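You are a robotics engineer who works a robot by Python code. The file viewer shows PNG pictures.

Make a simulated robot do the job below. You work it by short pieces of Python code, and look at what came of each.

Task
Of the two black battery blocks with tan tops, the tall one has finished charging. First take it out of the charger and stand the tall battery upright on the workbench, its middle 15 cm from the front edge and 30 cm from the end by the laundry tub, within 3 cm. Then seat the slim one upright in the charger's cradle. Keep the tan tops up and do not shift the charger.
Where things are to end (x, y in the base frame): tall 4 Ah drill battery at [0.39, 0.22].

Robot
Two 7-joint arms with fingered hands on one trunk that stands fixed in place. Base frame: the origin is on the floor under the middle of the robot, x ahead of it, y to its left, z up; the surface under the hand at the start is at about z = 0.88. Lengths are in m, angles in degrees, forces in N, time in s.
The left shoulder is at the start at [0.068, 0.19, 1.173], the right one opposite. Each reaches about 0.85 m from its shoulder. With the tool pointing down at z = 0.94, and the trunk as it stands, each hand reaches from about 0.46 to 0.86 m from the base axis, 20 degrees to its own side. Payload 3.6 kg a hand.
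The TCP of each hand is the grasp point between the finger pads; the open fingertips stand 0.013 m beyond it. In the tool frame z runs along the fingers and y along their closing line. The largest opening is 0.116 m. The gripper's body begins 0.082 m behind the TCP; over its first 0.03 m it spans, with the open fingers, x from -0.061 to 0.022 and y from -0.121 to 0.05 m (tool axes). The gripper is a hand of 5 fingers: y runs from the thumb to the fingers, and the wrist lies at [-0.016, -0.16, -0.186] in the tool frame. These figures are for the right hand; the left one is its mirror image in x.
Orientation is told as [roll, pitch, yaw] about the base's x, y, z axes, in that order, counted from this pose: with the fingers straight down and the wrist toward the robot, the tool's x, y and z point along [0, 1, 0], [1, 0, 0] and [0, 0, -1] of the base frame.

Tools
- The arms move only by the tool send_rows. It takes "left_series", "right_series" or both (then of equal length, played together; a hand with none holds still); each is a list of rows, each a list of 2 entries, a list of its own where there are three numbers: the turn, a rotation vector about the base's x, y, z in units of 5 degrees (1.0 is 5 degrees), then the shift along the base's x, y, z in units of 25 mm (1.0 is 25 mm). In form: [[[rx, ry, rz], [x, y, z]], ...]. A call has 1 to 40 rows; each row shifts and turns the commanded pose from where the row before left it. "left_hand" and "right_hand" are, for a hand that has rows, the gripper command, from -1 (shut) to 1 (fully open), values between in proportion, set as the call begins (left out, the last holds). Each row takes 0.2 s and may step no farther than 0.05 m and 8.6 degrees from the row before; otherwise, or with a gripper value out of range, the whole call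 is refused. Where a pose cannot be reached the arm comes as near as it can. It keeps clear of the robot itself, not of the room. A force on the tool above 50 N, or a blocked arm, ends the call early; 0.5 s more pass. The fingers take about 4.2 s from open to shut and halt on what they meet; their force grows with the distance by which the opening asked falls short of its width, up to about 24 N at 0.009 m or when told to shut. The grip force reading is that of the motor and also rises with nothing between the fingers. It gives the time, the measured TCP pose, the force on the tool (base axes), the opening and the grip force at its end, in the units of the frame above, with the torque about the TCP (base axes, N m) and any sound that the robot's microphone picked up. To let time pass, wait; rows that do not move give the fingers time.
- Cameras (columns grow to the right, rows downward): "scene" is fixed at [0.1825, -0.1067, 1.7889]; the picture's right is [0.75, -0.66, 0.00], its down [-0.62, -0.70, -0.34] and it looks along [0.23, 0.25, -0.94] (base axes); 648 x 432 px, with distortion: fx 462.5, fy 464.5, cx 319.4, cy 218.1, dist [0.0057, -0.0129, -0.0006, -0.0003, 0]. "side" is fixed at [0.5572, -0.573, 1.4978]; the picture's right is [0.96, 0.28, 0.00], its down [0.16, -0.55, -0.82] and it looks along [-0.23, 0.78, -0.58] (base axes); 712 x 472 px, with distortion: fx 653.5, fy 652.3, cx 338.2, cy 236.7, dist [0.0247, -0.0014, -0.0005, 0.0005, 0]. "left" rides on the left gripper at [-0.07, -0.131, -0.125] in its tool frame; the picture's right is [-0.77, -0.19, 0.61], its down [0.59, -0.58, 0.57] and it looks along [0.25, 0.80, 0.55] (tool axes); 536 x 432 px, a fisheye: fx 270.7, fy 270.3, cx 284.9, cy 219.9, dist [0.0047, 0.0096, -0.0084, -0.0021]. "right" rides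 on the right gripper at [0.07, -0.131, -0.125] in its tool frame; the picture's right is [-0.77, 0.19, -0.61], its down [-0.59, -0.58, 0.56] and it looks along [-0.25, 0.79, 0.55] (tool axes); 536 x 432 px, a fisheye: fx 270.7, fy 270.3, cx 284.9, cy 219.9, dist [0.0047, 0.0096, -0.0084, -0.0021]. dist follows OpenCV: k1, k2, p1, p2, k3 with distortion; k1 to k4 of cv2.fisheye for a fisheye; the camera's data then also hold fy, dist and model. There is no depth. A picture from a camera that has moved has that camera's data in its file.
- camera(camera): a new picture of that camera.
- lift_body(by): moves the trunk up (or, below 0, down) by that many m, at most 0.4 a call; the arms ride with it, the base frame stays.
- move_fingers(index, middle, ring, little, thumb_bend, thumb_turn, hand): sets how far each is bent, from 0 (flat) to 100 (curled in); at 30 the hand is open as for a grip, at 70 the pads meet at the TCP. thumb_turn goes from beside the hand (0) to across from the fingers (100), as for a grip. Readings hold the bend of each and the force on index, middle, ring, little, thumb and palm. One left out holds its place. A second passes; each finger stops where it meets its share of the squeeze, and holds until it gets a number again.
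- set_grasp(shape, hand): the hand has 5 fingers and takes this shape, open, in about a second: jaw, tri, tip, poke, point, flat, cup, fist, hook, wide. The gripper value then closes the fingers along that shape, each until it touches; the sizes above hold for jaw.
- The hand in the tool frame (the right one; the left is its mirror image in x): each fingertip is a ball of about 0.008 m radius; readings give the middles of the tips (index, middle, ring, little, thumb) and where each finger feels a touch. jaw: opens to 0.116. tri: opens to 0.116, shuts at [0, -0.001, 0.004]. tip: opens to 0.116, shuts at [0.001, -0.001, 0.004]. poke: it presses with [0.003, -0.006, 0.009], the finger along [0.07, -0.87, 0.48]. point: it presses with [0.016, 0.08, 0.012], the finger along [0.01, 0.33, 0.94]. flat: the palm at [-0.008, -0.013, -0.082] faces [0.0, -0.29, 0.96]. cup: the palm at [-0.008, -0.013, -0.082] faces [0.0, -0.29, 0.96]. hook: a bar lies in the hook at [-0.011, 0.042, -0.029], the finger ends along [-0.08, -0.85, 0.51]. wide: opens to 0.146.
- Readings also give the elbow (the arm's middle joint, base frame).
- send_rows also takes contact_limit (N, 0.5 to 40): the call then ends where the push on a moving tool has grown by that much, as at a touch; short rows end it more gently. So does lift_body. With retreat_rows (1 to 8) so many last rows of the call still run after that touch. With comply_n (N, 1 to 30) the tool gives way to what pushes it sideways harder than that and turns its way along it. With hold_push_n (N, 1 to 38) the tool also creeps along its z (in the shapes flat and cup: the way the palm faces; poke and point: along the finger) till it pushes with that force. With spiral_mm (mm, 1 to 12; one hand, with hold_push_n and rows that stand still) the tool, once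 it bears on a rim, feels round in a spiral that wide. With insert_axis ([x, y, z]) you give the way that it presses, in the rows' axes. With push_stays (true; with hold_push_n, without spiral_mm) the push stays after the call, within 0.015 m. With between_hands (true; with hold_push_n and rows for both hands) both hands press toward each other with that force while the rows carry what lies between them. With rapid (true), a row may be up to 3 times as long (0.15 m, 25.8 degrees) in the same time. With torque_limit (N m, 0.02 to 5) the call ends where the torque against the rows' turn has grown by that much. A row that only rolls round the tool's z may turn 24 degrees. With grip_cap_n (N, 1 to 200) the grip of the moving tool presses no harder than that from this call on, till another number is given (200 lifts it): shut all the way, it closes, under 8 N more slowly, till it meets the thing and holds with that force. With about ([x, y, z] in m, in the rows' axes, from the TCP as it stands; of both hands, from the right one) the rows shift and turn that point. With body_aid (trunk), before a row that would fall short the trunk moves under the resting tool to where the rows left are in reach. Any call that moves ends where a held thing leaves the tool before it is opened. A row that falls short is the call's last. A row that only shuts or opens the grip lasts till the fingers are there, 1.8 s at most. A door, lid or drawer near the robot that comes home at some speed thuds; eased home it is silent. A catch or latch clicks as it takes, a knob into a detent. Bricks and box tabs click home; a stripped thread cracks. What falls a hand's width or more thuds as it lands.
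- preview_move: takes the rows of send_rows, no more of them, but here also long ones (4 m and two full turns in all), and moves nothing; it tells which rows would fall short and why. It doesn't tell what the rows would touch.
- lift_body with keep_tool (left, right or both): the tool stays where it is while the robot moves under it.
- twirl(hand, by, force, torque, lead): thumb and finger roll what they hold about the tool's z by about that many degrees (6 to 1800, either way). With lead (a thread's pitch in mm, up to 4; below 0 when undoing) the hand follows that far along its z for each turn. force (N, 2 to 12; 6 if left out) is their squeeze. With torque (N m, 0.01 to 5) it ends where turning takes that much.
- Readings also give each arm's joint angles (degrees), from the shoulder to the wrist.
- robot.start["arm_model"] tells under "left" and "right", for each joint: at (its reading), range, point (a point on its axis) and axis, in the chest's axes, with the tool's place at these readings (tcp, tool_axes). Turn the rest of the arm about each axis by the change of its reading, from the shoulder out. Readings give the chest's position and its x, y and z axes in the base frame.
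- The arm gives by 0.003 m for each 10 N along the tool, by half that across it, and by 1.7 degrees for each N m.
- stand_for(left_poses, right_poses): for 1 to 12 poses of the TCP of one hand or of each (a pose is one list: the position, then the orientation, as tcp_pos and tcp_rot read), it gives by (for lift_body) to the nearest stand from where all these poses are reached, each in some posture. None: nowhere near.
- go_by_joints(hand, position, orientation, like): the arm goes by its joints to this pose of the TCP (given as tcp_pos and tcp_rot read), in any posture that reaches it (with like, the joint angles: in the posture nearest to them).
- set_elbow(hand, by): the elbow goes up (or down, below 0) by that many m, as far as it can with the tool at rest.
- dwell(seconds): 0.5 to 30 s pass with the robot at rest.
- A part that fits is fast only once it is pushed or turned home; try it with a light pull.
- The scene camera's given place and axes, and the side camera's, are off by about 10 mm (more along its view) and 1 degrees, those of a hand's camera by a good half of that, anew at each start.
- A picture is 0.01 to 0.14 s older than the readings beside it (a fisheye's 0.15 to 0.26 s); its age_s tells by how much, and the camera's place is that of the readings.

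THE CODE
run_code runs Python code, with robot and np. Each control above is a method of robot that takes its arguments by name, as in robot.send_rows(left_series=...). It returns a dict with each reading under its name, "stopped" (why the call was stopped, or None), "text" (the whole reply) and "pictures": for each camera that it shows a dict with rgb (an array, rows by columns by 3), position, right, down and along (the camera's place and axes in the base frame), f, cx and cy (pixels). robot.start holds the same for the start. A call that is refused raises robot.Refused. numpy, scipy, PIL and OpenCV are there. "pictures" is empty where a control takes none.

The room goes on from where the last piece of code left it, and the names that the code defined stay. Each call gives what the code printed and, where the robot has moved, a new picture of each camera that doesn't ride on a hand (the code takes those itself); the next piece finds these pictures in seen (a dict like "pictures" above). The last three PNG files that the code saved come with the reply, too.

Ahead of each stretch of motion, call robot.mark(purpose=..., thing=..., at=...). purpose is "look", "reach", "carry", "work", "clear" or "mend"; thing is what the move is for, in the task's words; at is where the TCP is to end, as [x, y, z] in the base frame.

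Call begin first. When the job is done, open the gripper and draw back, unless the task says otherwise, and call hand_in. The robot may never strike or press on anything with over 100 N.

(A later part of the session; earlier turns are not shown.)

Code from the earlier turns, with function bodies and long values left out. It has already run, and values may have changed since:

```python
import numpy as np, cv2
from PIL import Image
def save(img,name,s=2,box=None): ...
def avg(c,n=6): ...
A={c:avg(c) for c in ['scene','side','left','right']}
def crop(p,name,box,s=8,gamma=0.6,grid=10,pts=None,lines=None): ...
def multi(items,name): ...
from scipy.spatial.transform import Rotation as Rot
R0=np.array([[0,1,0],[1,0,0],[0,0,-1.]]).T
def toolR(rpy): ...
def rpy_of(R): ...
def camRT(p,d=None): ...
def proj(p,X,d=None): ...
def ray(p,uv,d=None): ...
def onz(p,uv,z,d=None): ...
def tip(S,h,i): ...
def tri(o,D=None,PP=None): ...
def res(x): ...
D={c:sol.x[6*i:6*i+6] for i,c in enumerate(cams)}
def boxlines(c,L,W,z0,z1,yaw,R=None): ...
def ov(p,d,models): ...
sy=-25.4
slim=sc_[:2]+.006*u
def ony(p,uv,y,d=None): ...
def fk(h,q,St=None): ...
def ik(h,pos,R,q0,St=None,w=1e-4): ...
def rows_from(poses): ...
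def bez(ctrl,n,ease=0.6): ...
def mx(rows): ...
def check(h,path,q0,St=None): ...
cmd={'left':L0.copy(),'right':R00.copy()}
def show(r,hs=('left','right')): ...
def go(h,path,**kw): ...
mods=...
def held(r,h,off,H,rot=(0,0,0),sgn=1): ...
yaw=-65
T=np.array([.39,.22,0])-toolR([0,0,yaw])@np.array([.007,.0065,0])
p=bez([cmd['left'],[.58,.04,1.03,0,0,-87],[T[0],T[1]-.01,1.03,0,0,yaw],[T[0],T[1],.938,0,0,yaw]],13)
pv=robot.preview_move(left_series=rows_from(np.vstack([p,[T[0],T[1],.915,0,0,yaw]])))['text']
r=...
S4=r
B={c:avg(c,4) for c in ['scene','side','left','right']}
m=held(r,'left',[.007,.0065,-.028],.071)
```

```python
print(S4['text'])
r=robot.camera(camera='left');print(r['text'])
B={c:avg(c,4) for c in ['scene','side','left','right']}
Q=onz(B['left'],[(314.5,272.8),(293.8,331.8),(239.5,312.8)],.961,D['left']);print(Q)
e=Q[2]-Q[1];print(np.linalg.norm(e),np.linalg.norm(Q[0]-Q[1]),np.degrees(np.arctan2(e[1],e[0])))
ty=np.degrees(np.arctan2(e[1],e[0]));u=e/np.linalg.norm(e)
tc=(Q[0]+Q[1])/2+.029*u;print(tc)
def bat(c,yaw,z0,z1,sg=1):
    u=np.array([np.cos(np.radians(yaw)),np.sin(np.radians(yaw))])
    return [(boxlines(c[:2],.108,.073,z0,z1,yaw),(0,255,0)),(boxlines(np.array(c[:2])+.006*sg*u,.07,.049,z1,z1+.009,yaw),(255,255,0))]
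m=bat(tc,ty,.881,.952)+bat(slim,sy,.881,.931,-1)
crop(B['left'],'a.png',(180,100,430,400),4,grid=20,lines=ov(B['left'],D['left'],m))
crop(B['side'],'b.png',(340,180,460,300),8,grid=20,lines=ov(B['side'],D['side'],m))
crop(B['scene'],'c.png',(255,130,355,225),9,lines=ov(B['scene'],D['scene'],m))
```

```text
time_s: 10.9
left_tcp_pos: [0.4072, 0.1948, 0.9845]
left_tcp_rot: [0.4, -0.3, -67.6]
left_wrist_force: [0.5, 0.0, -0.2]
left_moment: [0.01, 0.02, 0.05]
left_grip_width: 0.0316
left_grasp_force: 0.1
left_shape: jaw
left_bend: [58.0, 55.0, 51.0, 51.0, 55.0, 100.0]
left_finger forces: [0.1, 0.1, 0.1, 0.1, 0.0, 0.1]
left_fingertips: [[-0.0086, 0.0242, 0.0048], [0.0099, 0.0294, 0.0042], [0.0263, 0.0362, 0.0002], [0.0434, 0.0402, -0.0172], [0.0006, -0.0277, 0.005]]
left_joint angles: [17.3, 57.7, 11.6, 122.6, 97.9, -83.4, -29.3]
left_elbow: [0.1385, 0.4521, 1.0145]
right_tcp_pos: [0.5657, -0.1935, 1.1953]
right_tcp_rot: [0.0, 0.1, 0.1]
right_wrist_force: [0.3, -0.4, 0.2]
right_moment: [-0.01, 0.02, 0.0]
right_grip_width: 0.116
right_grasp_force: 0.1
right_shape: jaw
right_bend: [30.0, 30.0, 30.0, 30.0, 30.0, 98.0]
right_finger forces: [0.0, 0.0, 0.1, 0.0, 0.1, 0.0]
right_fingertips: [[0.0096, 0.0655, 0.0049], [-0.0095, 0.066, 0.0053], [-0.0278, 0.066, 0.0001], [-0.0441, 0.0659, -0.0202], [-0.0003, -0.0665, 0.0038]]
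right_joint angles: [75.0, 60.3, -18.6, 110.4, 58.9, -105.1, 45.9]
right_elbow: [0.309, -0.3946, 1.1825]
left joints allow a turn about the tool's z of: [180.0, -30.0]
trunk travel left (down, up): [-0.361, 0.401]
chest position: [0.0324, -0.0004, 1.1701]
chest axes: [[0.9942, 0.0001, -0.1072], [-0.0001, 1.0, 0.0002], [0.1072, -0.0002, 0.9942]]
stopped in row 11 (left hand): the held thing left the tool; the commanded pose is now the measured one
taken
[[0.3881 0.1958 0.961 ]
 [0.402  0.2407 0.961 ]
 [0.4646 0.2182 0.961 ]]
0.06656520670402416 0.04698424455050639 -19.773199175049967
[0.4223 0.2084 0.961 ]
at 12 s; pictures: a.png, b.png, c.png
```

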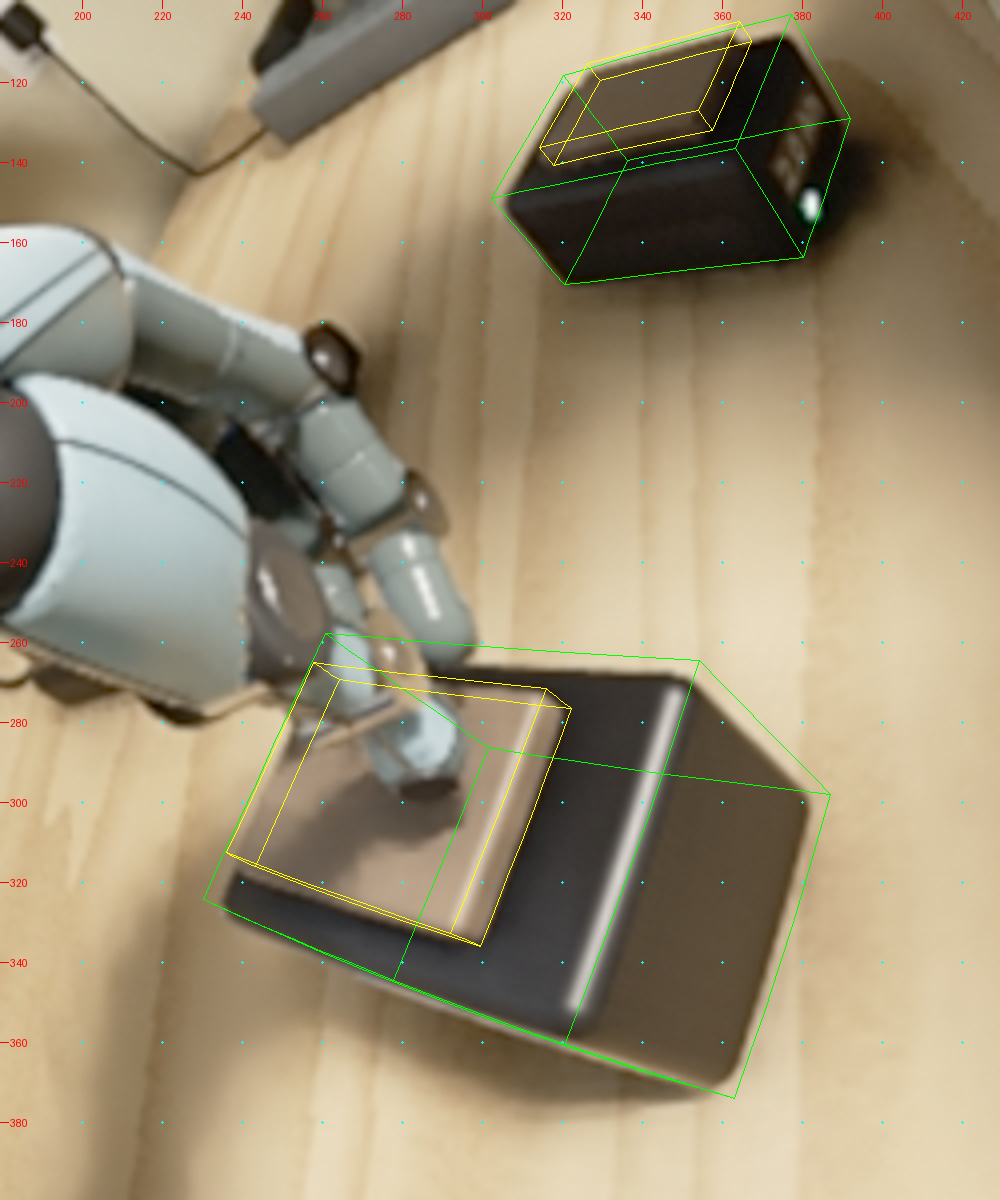

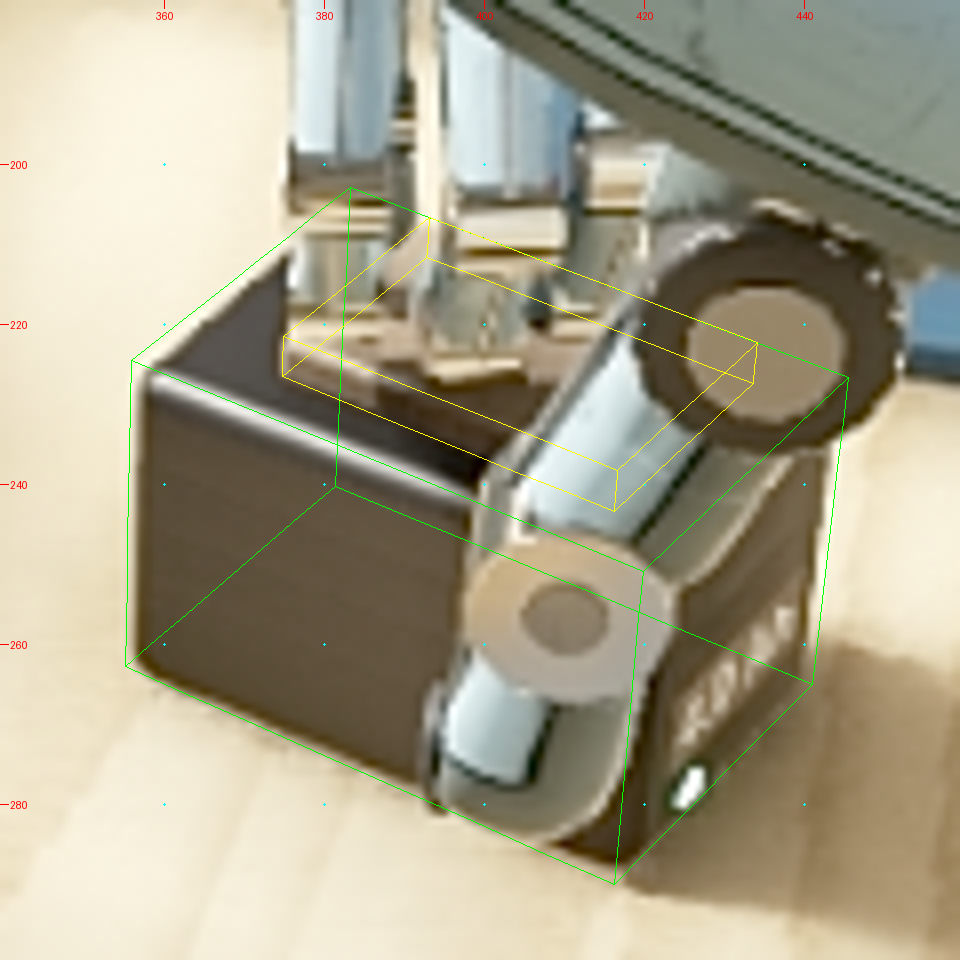

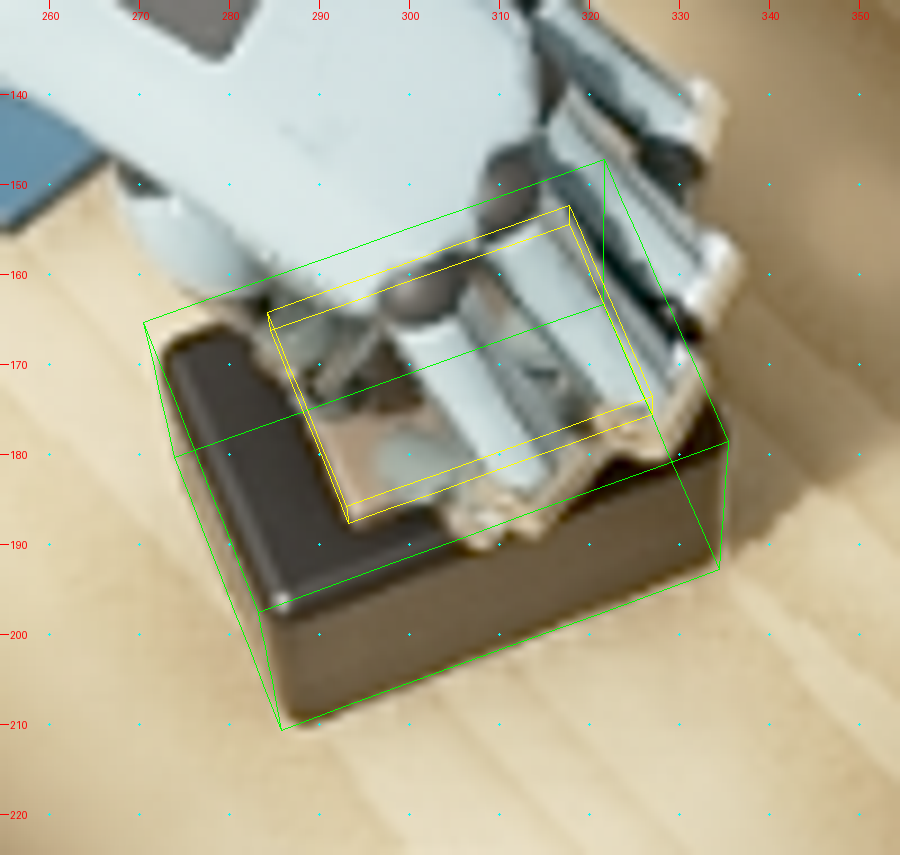

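```python
def ontool(p,St,h,uv,x,d):
    t,v=ray(p,uv,d);R=toolR(St[h+'_tcp_rot']);t=R.T@(t-np.array(St[h+'_tcp_pos']));v=v@R
    return (t+v*((x-t[0])/v[:,0])[:,None])[0]
for nm,L in (('30',[((255,282),-.013),((293,331),-.011),((302,350),0)]),('41',[((256,263),-.013),((290,293),-.011),((295,323),0)]),('55',[((252,248),-.013),((282,269),-.011),((287,295),0)])):
    print(nm,[ontool(B['left'],S4,'left',uv,x,D['left']) for uv,x in L])
multi([(A['side'],(480,0,600,170),4),(B['side'],(480,0,600,170),4)],'x1.png')
multi([(A['scene'],(380,125,510,250),5),(B['scene'],(380,125,510,250),5)],'x2.png')
Image.open('x1.png').save('a.png');Image.open('x2.png').save('b.png')
crop(B['right'],'c.png',(230,130,440,390),4)
```

```text
30 [array([-0.013 , -0.0527, -0.0454]), array([-0.011 , -0.07  , -0.0179]), array([ 0.    , -0.07  ,  0.0056])]
41 [array([-0.013 , -0.0373, -0.042 ]), array([-0.011 , -0.0406, -0.0103]), array([ 0.    , -0.0502,  0.0059])]
55 [array([-0.013 , -0.0264, -0.0434]), array([-0.011 , -0.0216, -0.0124]), array([ 0.    , -0.0275,  0.0051])]
at 12 s; pictures: a.png, b.png, c.png
```

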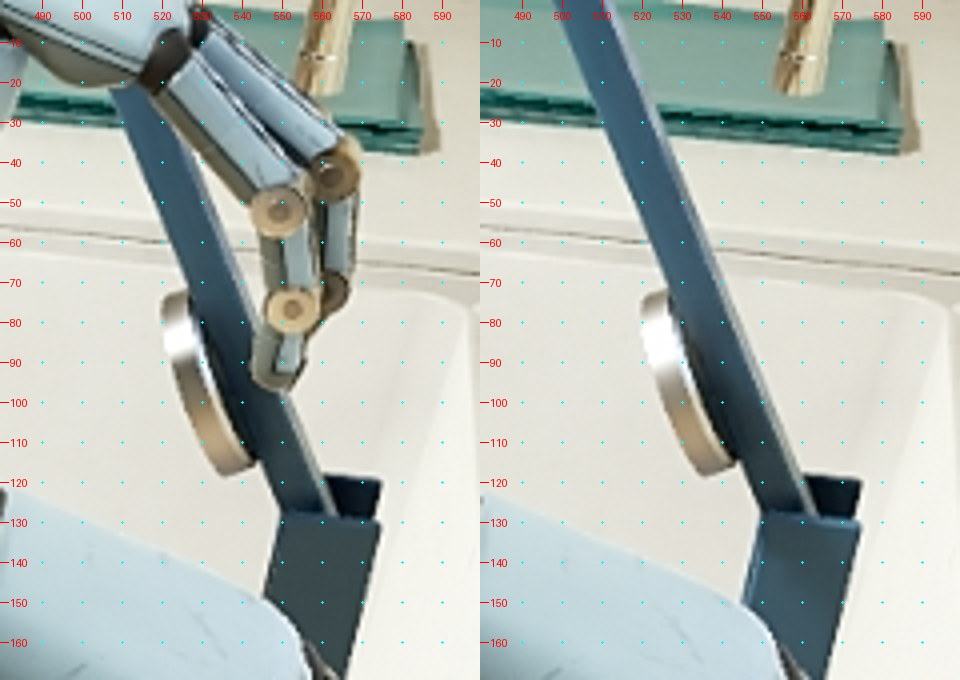

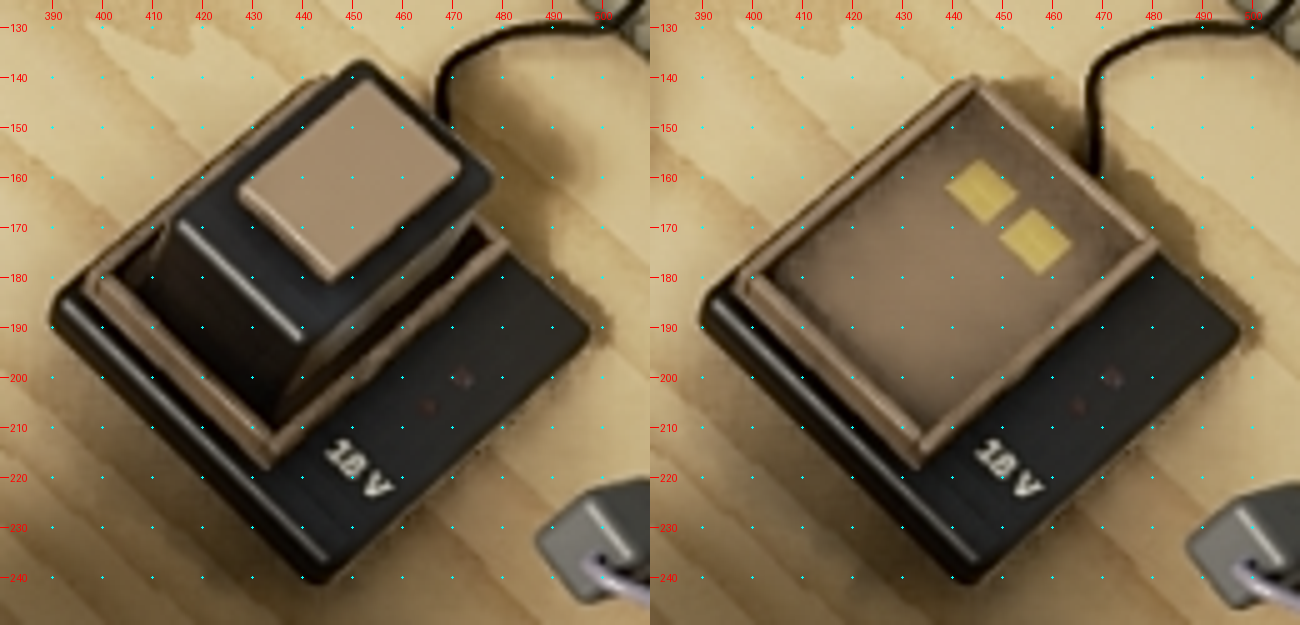

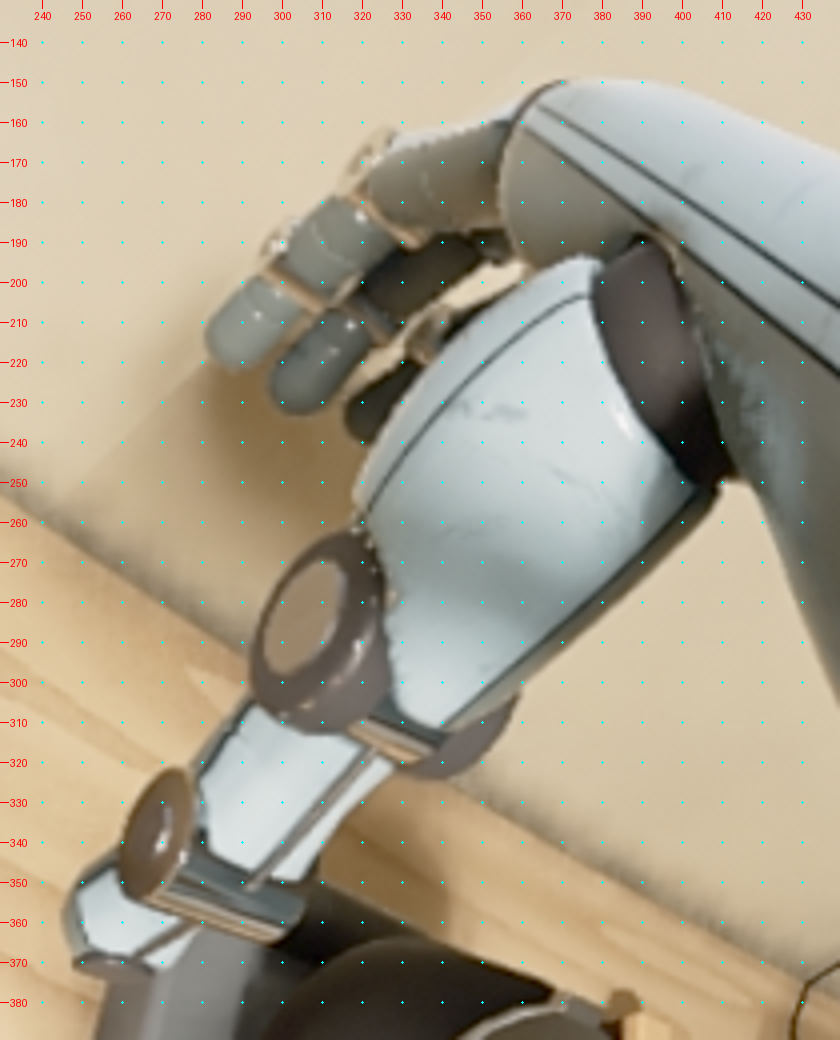

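```python
from scipy import ndimage as ndi
def pads(p,box):
    a=p['rgb'][box[1]:box[3],box[0]:box[2]]
    s=(a[...,1]-a[...,2])/(a[...,1]+10);thr=(np.percentile(s,99)+np.percentile(s,20))/2
    lab,n=ndi.label(s>thr);sz=ndi.sum(s>thr,lab,range(1,n+1));ii=np.argsort(sz)[::-1][:2]+1
    c=[np.array(ndi.center_of_mass(lab==i))[::-1]+box[:2] for i in ii];c.sort(key=lambda v:v[1]);return c,sz[ii-1]
pp={'scene':pads(B['scene'],(436,155,466,181)),'side':pads(B['side'],(555,348,587,388)),'right':pads(B['right'],(72,207,106,238))};print(pp)
for i in range(2): print(tri({c:pp[c][0][i] for c in pp},D,B))
def gpose(c,top,yaw,tilt,depth,xoff,yoff=0):
    # tilt: fingers lean toward their own side; depth: thumb tip middle below the body's top
    R=Rot.from_euler('xyz',[0,-tilt,yaw],degrees=True).as_matrix()@R0
    Rz=toolR([0,0,yaw]);th=R@np.array([0,-.047,.005])
    p=np.array([c[0],c[1],0])-Rz@np.array([xoff,yoff,0]);p[2]=top-depth-th[2]
    return np.r_[p,0,-tilt,yaw]
tc=np.array([.4228,.208]);ty=-20.3
gl=gpose(tc,.952,ty-90,8,.024,.004,.004);print('left');check('left',[gl],S4['left_joint angles'])
gr=gpose(tc,.952,ty+90,8,.024,-.004,.004);print('right');check('right',[gr],S4['right_joint angles'])
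print(toolR(gr[3:]))
for t in ([0,-.047,.005],[.009,.047,.005],[-.028,.047,0],[-.044,.047,-.017]): print(gr[:3]+toolR(gr[3:])@t)
```

```text
{'scene': ([array([445.8824, 162.6471]), array([456.7288, 172.5085])], array([119., 118.])), 'side': ([array([570.9005, 360.2172]), array([570.7592, 378.502 ])], array([245., 221.])), 'right': ([array([ 83.049 , 216.5315]), array([ 95.4027, 227.1812])], array([149., 143.]))}
[0.6697 0.0448 0.9116]
[0.6699 0.0148 0.9114]
left
[   0.42     0.213    0.939    0.      -8.    -110.3  ] [  36.   46.   -1.   86.  109. -113.  -75.] 0.0 el [0.23 0.4  1.  ] wr [0.5  0.38 1.1 ] lever 0.079
right
[ 0.418  0.206  0.939  0.    -8.    69.7  ] [ 58.  23. -53. 114.  45. -59.  18.] 0.0 el [ 0.33 -0.24  1.  ] wr [0.37 0.03 1.1 ] lever 0.274
[[-0.9379  0.3436  0.0483]
 [ 0.3469  0.9288  0.1305]
 [ 0.      0.1392 -0.9903]]
[0.4018 0.1626 0.928 ]
[0.4256 0.2531 0.9411]
[0.4601 0.2396 0.946 ]
[0.4743 0.2318 0.9629]
at 12 s; pictures: none, as the robot has not moved
```

```python
gr=gpose(tc,.952,ty+90,8,.025,-.003,.002);hov=gr+[0,0,.052,0,0,0]
Lend=np.array([.31,.42,1.11,0,0,-40])
pL=bez([cmd['left'],cmd['left']+[-.01,0.01,.07,0,0,2],[.32,.33,1.11,0,0,-48],Lend],11)
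pR=bez([cmd['right'],[.54,-.05,1.16,0,-2,25],[gr[0]+.01,gr[1]-.01,1.07,0,-8,gr[5]],hov],18)
pL=np.vstack([pL]+[pL[-1]]*(len(pR)-len(pL)))
check('left',pL[:12:2],S4['left_joint angles']);check('left',[Lend],S4['left_joint angles']);check('right',pR[::2],S4['right_joint angles'])
print(mx(rows_from(pL)),mx(rows_from(pR)))
print(robot.preview_move(left_series=rows_from(np.vstack([pL,pL[-1]])),right_series=rows_from(np.vstack([pR,gr])))['text'])
```

```text
[  0.407   0.195   0.984   0.4    -0.3   -67.6  ] [ 17.  57.  11. 123.  97. -83. -29.] 0.0 el [0.14 0.45 1.01] wr [0.36 0.35 1.17] lever 0.168
[  0.397   0.209   1.019   0.369  -0.276 -65.309] [ 17.  61.  17. 124. 102. -85. -25.] 0.0 el [0.14 0.46 1.03] wr [0.34 0.36 1.2 ] lever 0.161
[  0.374   0.249   1.056   0.269  -0.201 -59.837] [ 12.  63.  31. 125. 107. -90. -21.] 0.0 el [0.11 0.48 1.04] wr [0.31 0.4  1.24] lever 0.168
[  0.347   0.302   1.085   0.146  -0.109 -52.892] [  6.  64.  46. 123. 110. -97. -19.] 0.0 el [0.08 0.48 1.05] wr [0.26 0.44 1.27] lever 0.173
[  0.324   0.359   1.103   0.047  -0.035 -46.214] [   2.   64.   57.  118.  111. -104.  -20.] 0.0 el [0.06 0.48 1.05] wr [0.22 0.49 1.29] lever 0.169
[  0.312   0.405   1.11    0.003  -0.002 -41.359] [  -0.   64.   64.  112.  109. -108.  -23.] 0.0 el [0.05 0.48 1.05] wr [0.2  0.52 1.3 ] lever 0.176
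[  0.31   0.42   1.11   0.     0.   -40.  ] [   1.   63.   65.  110.  107. -111.  -23.] 0.0 el [0.06 0.48 1.05] wr [0.2  0.54 1.3 ] lever 0.18
[ 0.566 -0.194  1.195  0.     0.     0.1  ] [  75.   60.  -19.  110.   59. -105.   46.] 0.0 el [ 0.31 -0.4   1.18] wr [ 0.41 -0.21  1.38] lever 0.611
[ 0.56  -0.165  1.188  0.    -0.424  5.033] [  74.   58.  -19.  113.   60. -104.   45.] 0.0 el [ 0.31 -0.39  1.18] wr [ 0.4  -0.2   1.37] lever 0.589
[ 0.549 -0.123  1.176  0.    -1.149 12.547] [  74.   55.  -20.  116.   60. -101.   45.] 0.0 el [ 0.32 -0.38  1.16] wr [ 0.39 -0.17  1.36] lever 0.545
[ 0.533 -0.07   1.159  0.    -2.134 21.85 ] [ 73.  51. -22. 120.  61. -98.  43.] 0.0 el [ 0.33 -0.36  1.15] wr [ 0.38 -0.15  1.34] lever 0.491
[ 0.513 -0.012  1.138  0.    -3.304 32.155] [ 72.  45. -25. 122.  60. -93.  41.] 0.0 el [ 0.34 -0.34  1.13] wr [ 0.38 -0.12  1.31] lever 0.431
[ 0.49   0.048  1.113  0.    -4.559 42.677] [ 71.  40. -29. 123.  58. -88.  37.] 0.0 el [ 0.35 -0.31  1.11] wr [ 0.37 -0.08  1.29] lever 0.372
[ 0.467  0.105  1.086  0.    -5.792 52.626] [ 69.  34. -34. 122.  56. -81.  32.] 0.0 el [ 0.36 -0.28  1.09] wr [ 0.37 -0.05  1.26] lever 0.32
[ 0.446  0.154  1.056  0.    -6.882 61.172] [ 68.  28. -39. 120.  54. -75.  27.] 0.0 el [ 0.36 -0.26  1.07] wr [ 0.37 -0.01  1.22] lever 0.28
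[ 0.429  0.191  1.024  0.    -7.689 67.354] [ 66.  24. -44. 117.  52. -69.  22.] 0.0 el [ 0.35 -0.24  1.05] wr [0.37 0.01 1.19] lever 0.258
[ 0.419  0.207  0.99   0.    -8.    69.7  ] [ 63.  22. -48. 115.  49. -65.  19.] 0.0 el [ 0.34 -0.23  1.03] wr [0.37 0.03 1.15] lever 0.256
(np.float64(3.543832854628098), np.float64(0.03359382026110232)) (np.float64(5.31986812798809), np.float64(0.03421642970318075))
every row is in reach
left fingertips at the last pose, as now bent (base frame): [[0.307, 0.41, 1.106], [0.323, 0.421, 1.106], [0.339, 0.43, 1.111], [0.351, 0.441, 1.128], [0.295, 0.432, 1.106]]
right fingertips at the last pose, as now bent (base frame): [[0.433, 0.272, 0.943], [0.451, 0.266, 0.943], [0.468, 0.259, 0.948], [0.482, 0.251, 0.968], [0.396, 0.146, 0.926]]
at 12 s; pictures: scene, side
```

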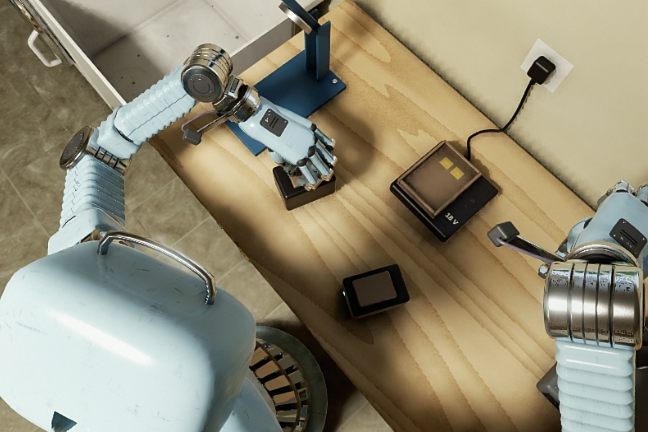

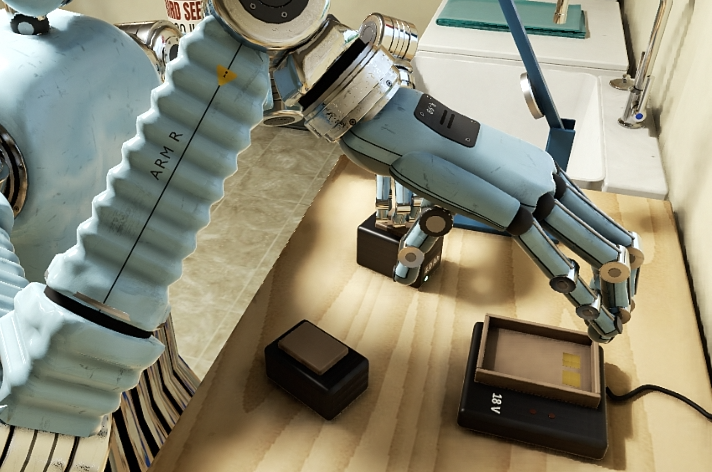

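```python
robot.mark(purpose='mend',thing='tall battery',at=[float(v) for v in gr[:3]])
r=robot.send_rows(left_series=rows_from(pL),right_series=rows_from(pR),left_hand=1,right_hand=0.8)
show(r)
for h,pth in (('left',pL),('right',pR)): cmd[h]=pth[-1].copy() if r['stopped'] is None else np.r_[r[h+'_tcp_pos'],r[h+'_tcp_rot']]
S5=r;B5=B={c:avg(c,4) for c in ['scene','side','left','right']}
m=bat(tc,ty,.881,.952)+bat(slim,sy,.881,.931,-1)
tips=np.array([tip(r,'right',i) for i in range(5)])
crop(B['right'],'a.png',(100,130,420,420),4,grid=20,lines=ov(B['right'],D['right'],m[:2]),pts=proj(B['right'],tips,D['right']))
crop(B['left'],'b.png',(236,60,536,360),4,grid=20,lines=ov(B['left'],D['left'],m),pts=proj(B['left'],tips,D['left']))
```

```text
t 16.4 stopped None
  left_tcp_pos [0.3091, 0.422, 1.1107]
  left_tcp_rot [0.0, 0.2, -40.1]
  left_wrist_force [0.4, 0.6, 0.7]
  left_moment [-0.03, -0.01, 0.0]
  left_grip_width 0.1158
  left_grasp_force 0.1
  left_shape jaw
  left_bend [30.0, 30.0, 30.0, 33.0, 30.0, 97.0]
  left_finger forces [0.0, 0.1, 0.0, 0.0, 0.0, 0.0]
  left_fingertips [[-0.0091, 0.0648, 0.0047], [0.0094, 0.0664, 0.0035], [0.0267, 0.0672, 0.0005], [0.0433, 0.0629, -0.0171], [0.0005, -0.0667, 0.0042]]
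  left_joint angles [-14.1, 68.4, 67.0, 109.0, 113.8, -99.0, -28.0]
  left_elbow [0.0054, 0.4929, 1.0862]
  left joints allow a turn about the tool's z of [60.0, -60.0]
  right_tcp_pos [0.4182, 0.2075, 0.9898]
  right_tcp_rot [0.2, -8.1, 69.6]
  right_wrist_force [0.0, 0.6, -0.4]
  right_moment [-0.03, 0.03, -0.02]
  right_grip_width 0.1046
  right_grasp_force 0.0
  right_shape jaw
  right_bend [34.0, 34.0, 34.0, 33.0, 34.0, 98.0]
  right_finger forces [0.0, 0.0, 0.0, 0.0, 0.0, 0.0]
  right_fingertips [[0.0091, 0.0601, 0.0051], [-0.0104, 0.0602, 0.0038], [-0.0277, 0.0605, 0.0], [-0.0442, 0.0632, -0.0174], [-0.0001, -0.0606, 0.0035]]
  right_joint angles [64.2, 23.2, -49.4, 115.4, 49.6, -63.5, 21.6]
  right_elbow [0.347, -0.235, 1.0326]
  right joints allow a turn about the tool's z of [60.0, -90.0]
  trunk travel left (down, up) [-0.361, 0.401]
  chest position [0.0316, 0.0015, 1.1689]
  chest axes [[0.9942, 0.0, -0.1072], [0.0, 1.0, -0.0004], [0.1072, 0.0004, 0.9942]]
at 16 s; pictures: scene, side, a.png, b.png
```

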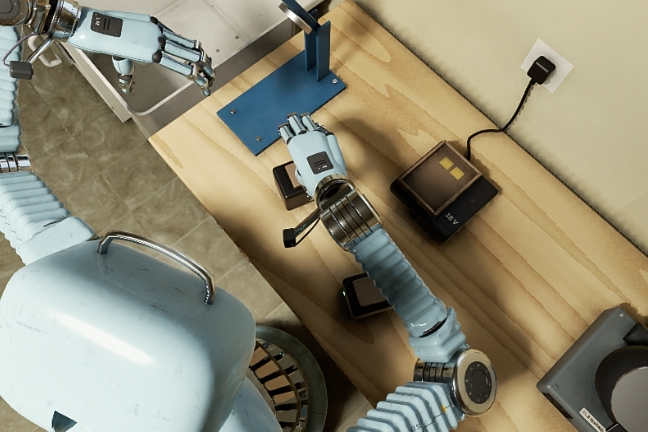

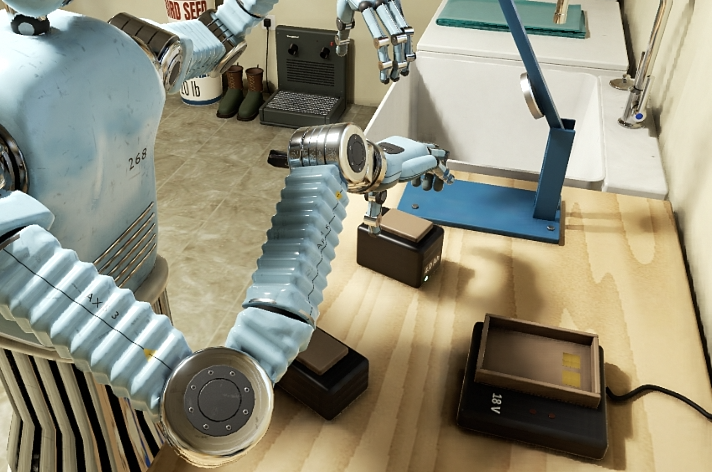

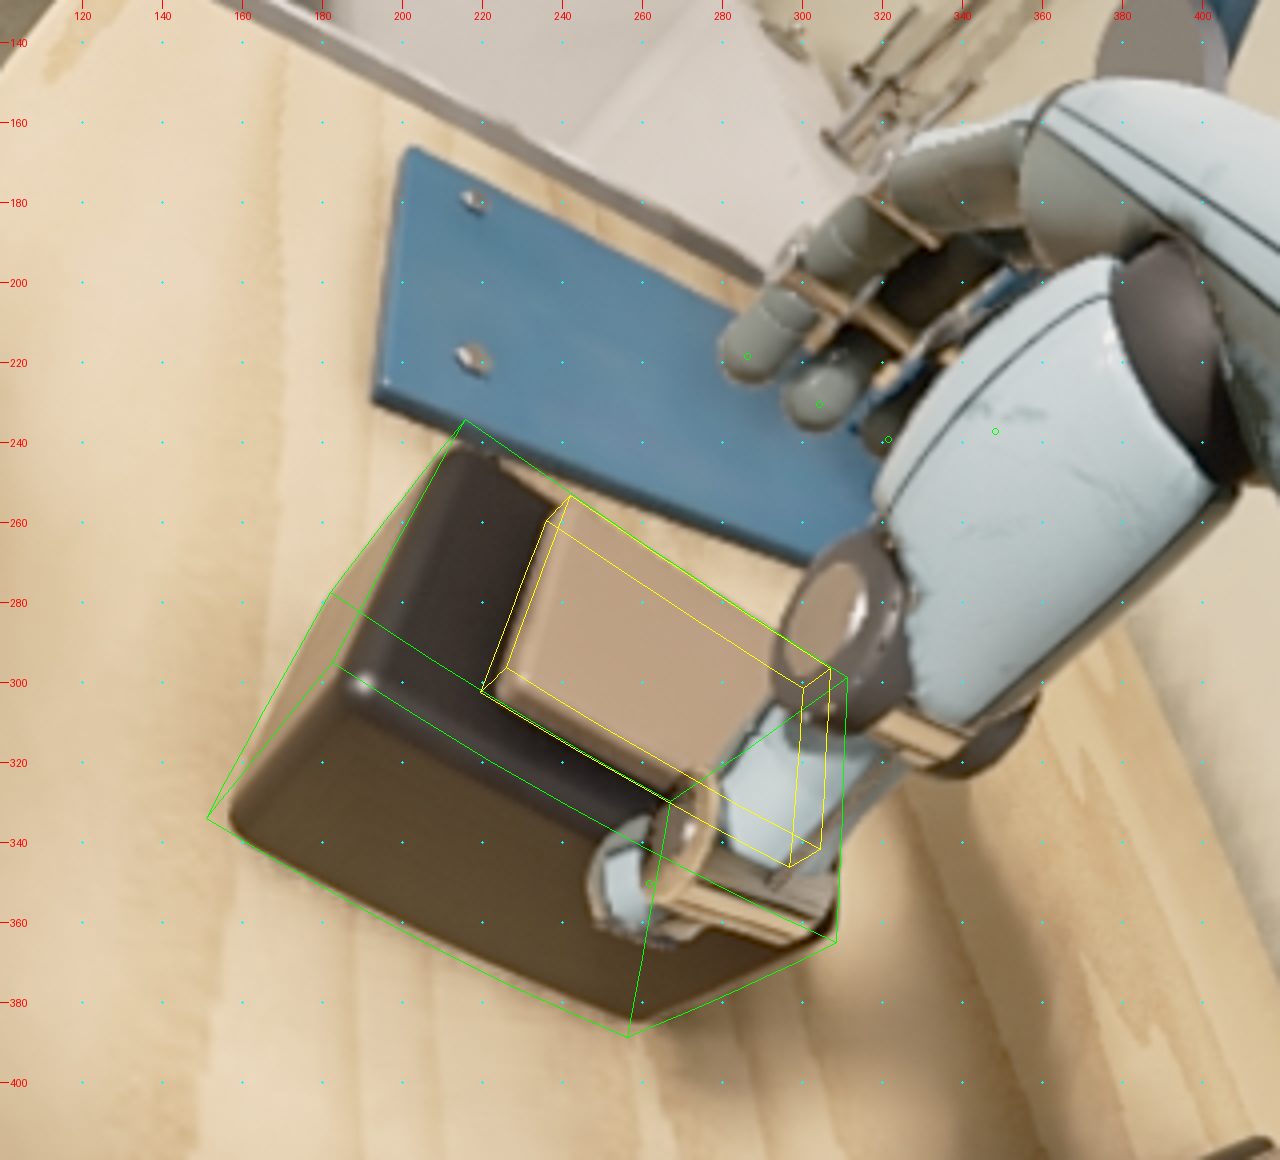

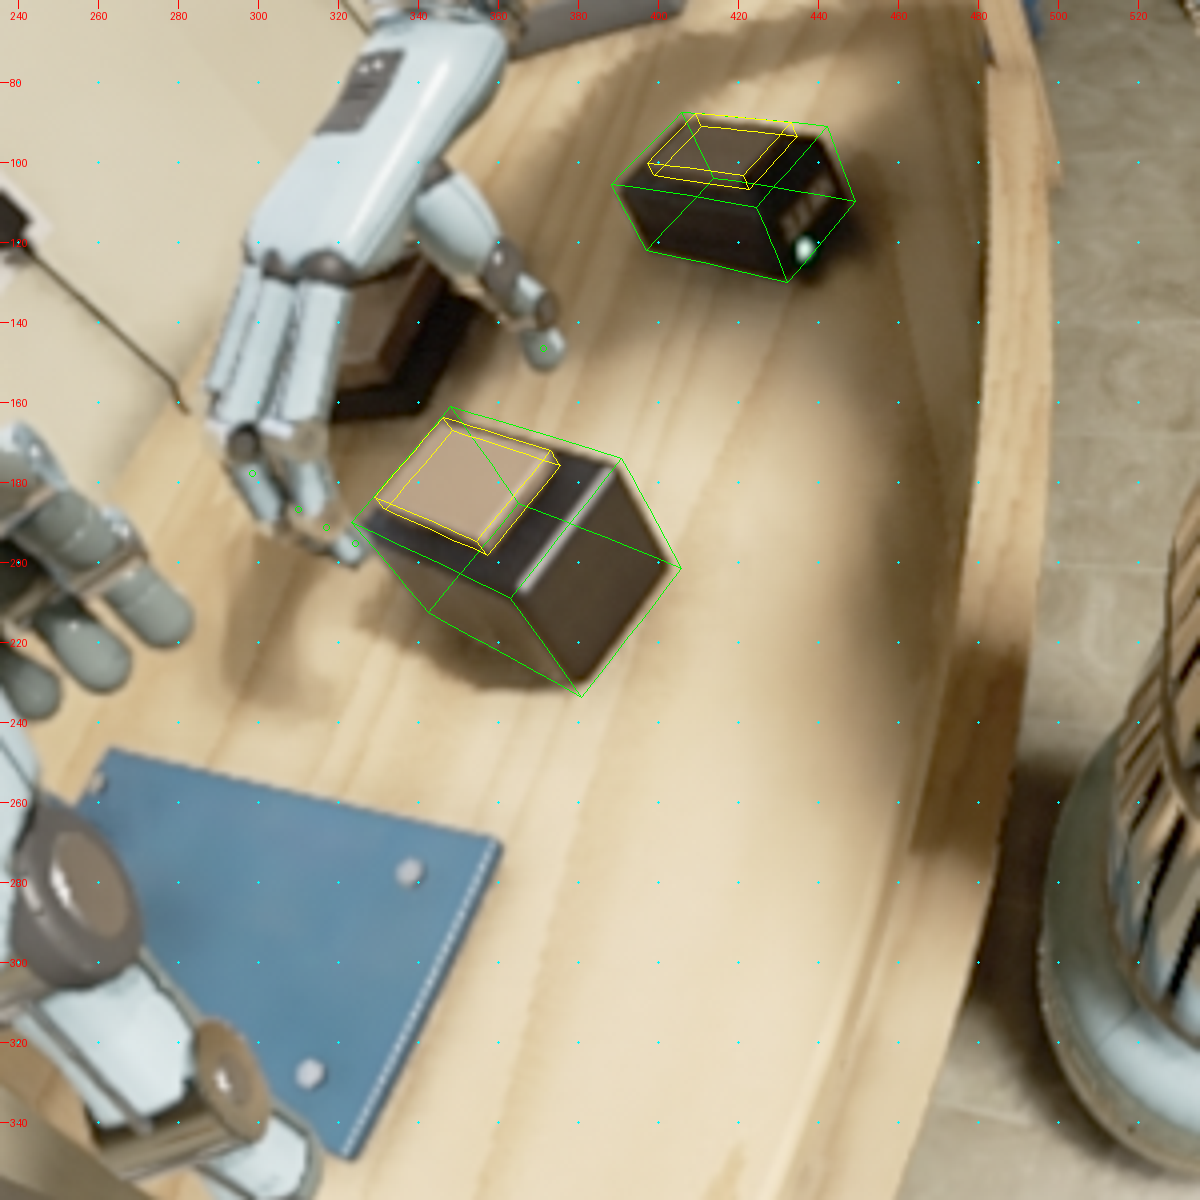

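```python
r=go('right',bez([cmd['right'],gr+[.001,0,0,0,0,0]],4))
if r['stopped'] is None and np.linalg.norm(r['right_wrist_force'])<3:
    r=go('right',[cmd['right']]*2,right_hand=0.0)
def touches(r,h='right'):
    for t in r.get(h+'_touch',[]):
        if t is not None: print('  touch base',np.array(r[h+'_tcp_pos'])+toolR(r[h+'_tcp_rot'])@np.array(t))
touches(r)
S6=r;B6=B={c:avg(c,4) for c in ['scene','side','left','right']}
tips=np.array([tip(r,'right',i) for i in range(5)])
crop(B['right'],'a.png',(130,130,420,390),4,grid=20,lines=ov(B['right'],D['right'],m[1:2]),pts=proj(B['right'],tips,D['right']))
crop(B['left'],'b.png',(290,90,440,250),7,grid=20,lines=ov(B['left'],D['left'],m[1:2]),pts=proj(B['left'],tips,D['left']))
```

```text
t 18.3 stopped None
  right_tcp_pos [0.4199, 0.2072, 0.9381]
  right_tcp_rot [0.2, -8.1, 69.6]
  right_wrist_force [0.7, 0.0, 1.0]
  right_moment [-0.01, 0.03, 0.03]
  right_grip_width 0.1046
  right_grasp_force 0.0
  right_shape jaw
  right_bend [34.0, 34.0, 34.0, 33.0, 34.0, 98.0]
  right_finger forces [0.0, 0.0, 0.0, 0.1, 0.0, 0.0]
  right_fingertips [[0.0091, 0.0601, 0.0051], [-0.0104, 0.0602, 0.0038], [-0.0277, 0.0605, 0.0], [-0.0442, 0.0632, -0.0174], [-0.0001, -0.0606, 0.0035]]
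  right_joint angles [58.6, 23.1, -53.3, 113.5, 45.1, -58.2, 18.8]
  right_elbow [0.3304, -0.2401, 1.0051]
  right joints allow a turn about the tool's z of [70.0, -90.0]
  trunk travel left (down, up) [-0.361, 0.401]
  chest position [0.0315, 0.0015, 1.1689]
  chest axes [[0.9942, 0.0, -0.1071], [0.0, 1.0, -0.0004], [0.1071, 0.0004, 0.9942]]
t 19.8 stopped None
  right_tcp_pos [0.4203, 0.2085, 0.939]
  right_tcp_rot [0.2, -8.3, 69.6]
  right_wrist_force [1.6, 0.7, -0.6]
  right_mean force [0.15, 0.46, -0.01]
  right_moment [0.11, -0.04, -0.02]
  right_grip_width 0.0812
  right_grasp_force 23.7
  right_shape jaw
  right_bend [48.0, 47.0, 47.0, 51.0, 37.0, 99.0]
  right_finger forces [10.1, 5.5, 2.7, 0.0, 16.8, 0.0]
  right_fingertips [[0.0072, 0.0404, 0.0052], [-0.0101, 0.0408, 0.0048], [-0.028, 0.0426, -0.0013], [-0.0433, 0.0393, -0.0164], [-0.0003, -0.0482, 0.0084]]
  right_touch [[0.008, 0.0346, 0.0037], [-0.0099, 0.0354, 0.0038], [-0.0285, 0.0354, -0.0019], None, [0.0026, -0.037, -0.0156]]
  right_joint angles [58.5, 23.1, -53.3, 113.4, 45.0, -58.0, 18.7]
  right_elbow [0.3264, -0.2425, 1.0019]
  right joints allow a turn about the tool's z of [70.0, -90.0]
  trunk travel left (down, up) [-0.361, 0.401]
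  chest position [0.0317, 0.0019, 1.1689]
  chest axes [[0.9942, 0.0002, -0.1072], [-0.0003, 1.0, -0.0007], [0.1072, 0.0007, 0.9942]]
  touch base [0.4249 0.2439 0.9404]
  touch base [0.442  0.2384 0.9403]
  touch base [0.4591 0.2312 0.9459]
  touch base [0.4044 0.173  0.9491]
at 20 s; pictures: scene, side, a.png, b.png
```

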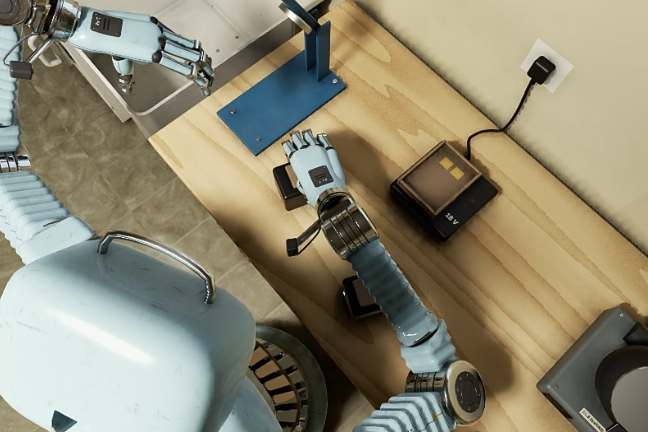

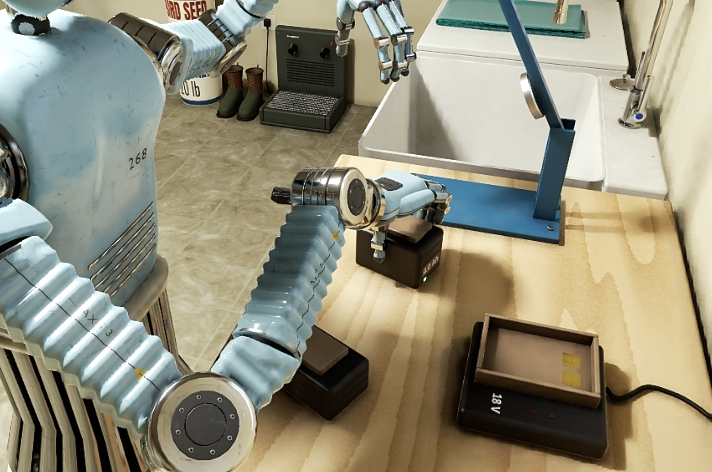

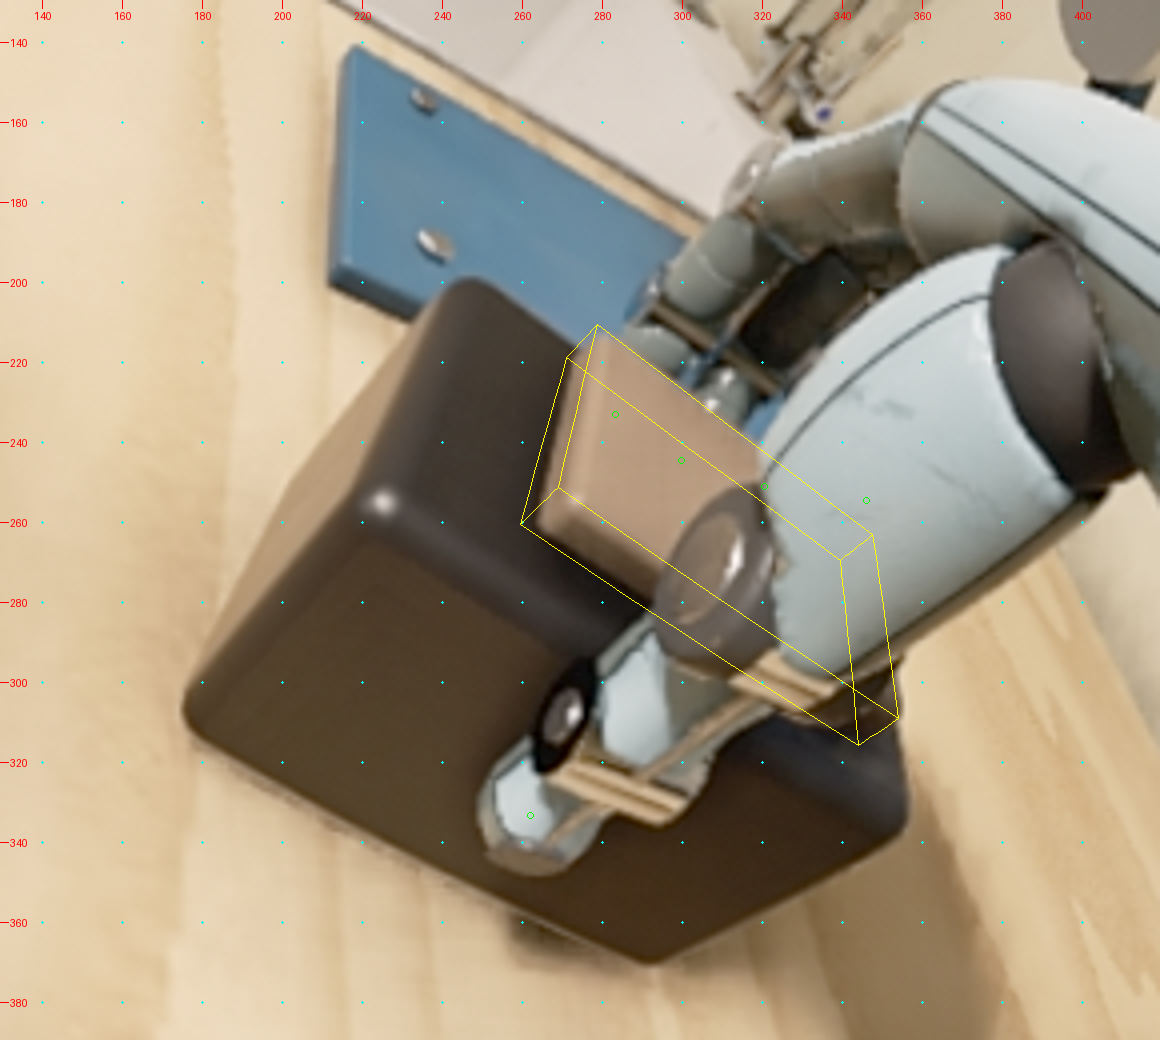

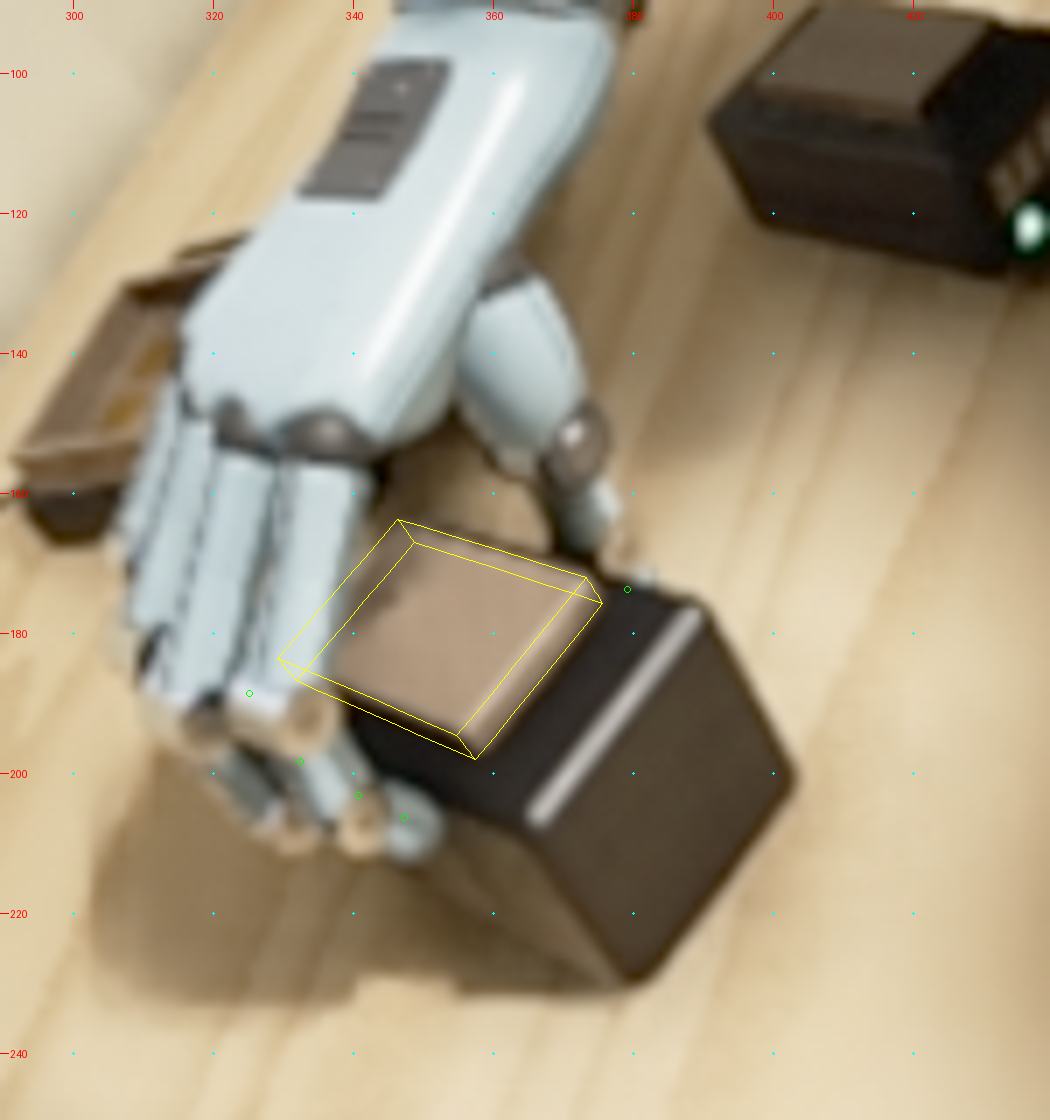

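```python
dxy=np.array([.39,.22])-np.array([.4232,.2078])
g0=cmd['right'].copy();g1=g0+[dxy[0],dxy[1],0,0,0,0]
robot.mark(purpose='mend',thing='tall battery',at=[float(v) for v in g1[:3]])
up=np.array([0,0,1,0,0,0.])
p=bez([g0,g0+.014*up,g0+.012*up,g1+.008*up],7)
r=go('right',p);touches(r)
S7=r;B7=B={c:avg(c,4) for c in ['left','right']}
multi([(B6['right'],(165,180,365,385),4),(B['right'],(165,180,365,385),4)],'x1.png');Image.open('x1.png').save('a.png')
crop(B['left'],'b.png',(290,90,460,270),6,grid=20)
```

```text
t 21.6 stopped None
  right_tcp_pos [0.3853, 0.2206, 0.9473]
  right_tcp_rot [0.2, -8.1, 69.6]
  right_wrist_force [0.2, 1.0, -7.3]
  right_moment [0.05, 0.01, 0.01]
  right_grip_width 0.082
  right_grasp_force 24.1
  right_shape jaw
  right_bend [47.0, 47.0, 46.0, 51.0, 38.0, 99.0]
  right_finger forces [14.1, 7.8, 5.1, 0.0, 26.7, 0.0]
  right_fingertips [[0.0079, 0.041, 0.0057], [-0.0095, 0.0421, 0.0048], [-0.0278, 0.0424, -0.0009], [-0.0433, 0.0393, -0.0164], [-0.0016, -0.0514, 0.0051]]
  right_touch [[0.0083, 0.0357, 0.0041], [-0.0101, 0.0367, 0.0036], [-0.0277, 0.0374, -0.0012], None, [0.0027, -0.0365, -0.015]]
  right_joint angles [58.4, 20.2, -54.4, 118.3, 40.1, -63.2, 24.4]
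  right_elbow [0.3291, -0.2274, 0.9968]
  right joints allow a turn about the tool's z of [60.0, -100.0]
  trunk travel left (down, up) [-0.361, 0.401]
  chest position [0.0319, 0.0019, 1.1688]
  chest axes [[0.9942, 0.0, -0.1075], [0.0, 1.0, -0.0007], [0.1075, 0.0007, 0.9942]]
  touch base [0.39   0.2572 0.9483]
  touch base [0.4076 0.2516 0.9489]
  touch base [0.4241 0.2455 0.9537]
  touch base [0.3695 0.1857 0.957 ]
at 22 s; pictures: scene, side, x1.png, a.png, b.png
```

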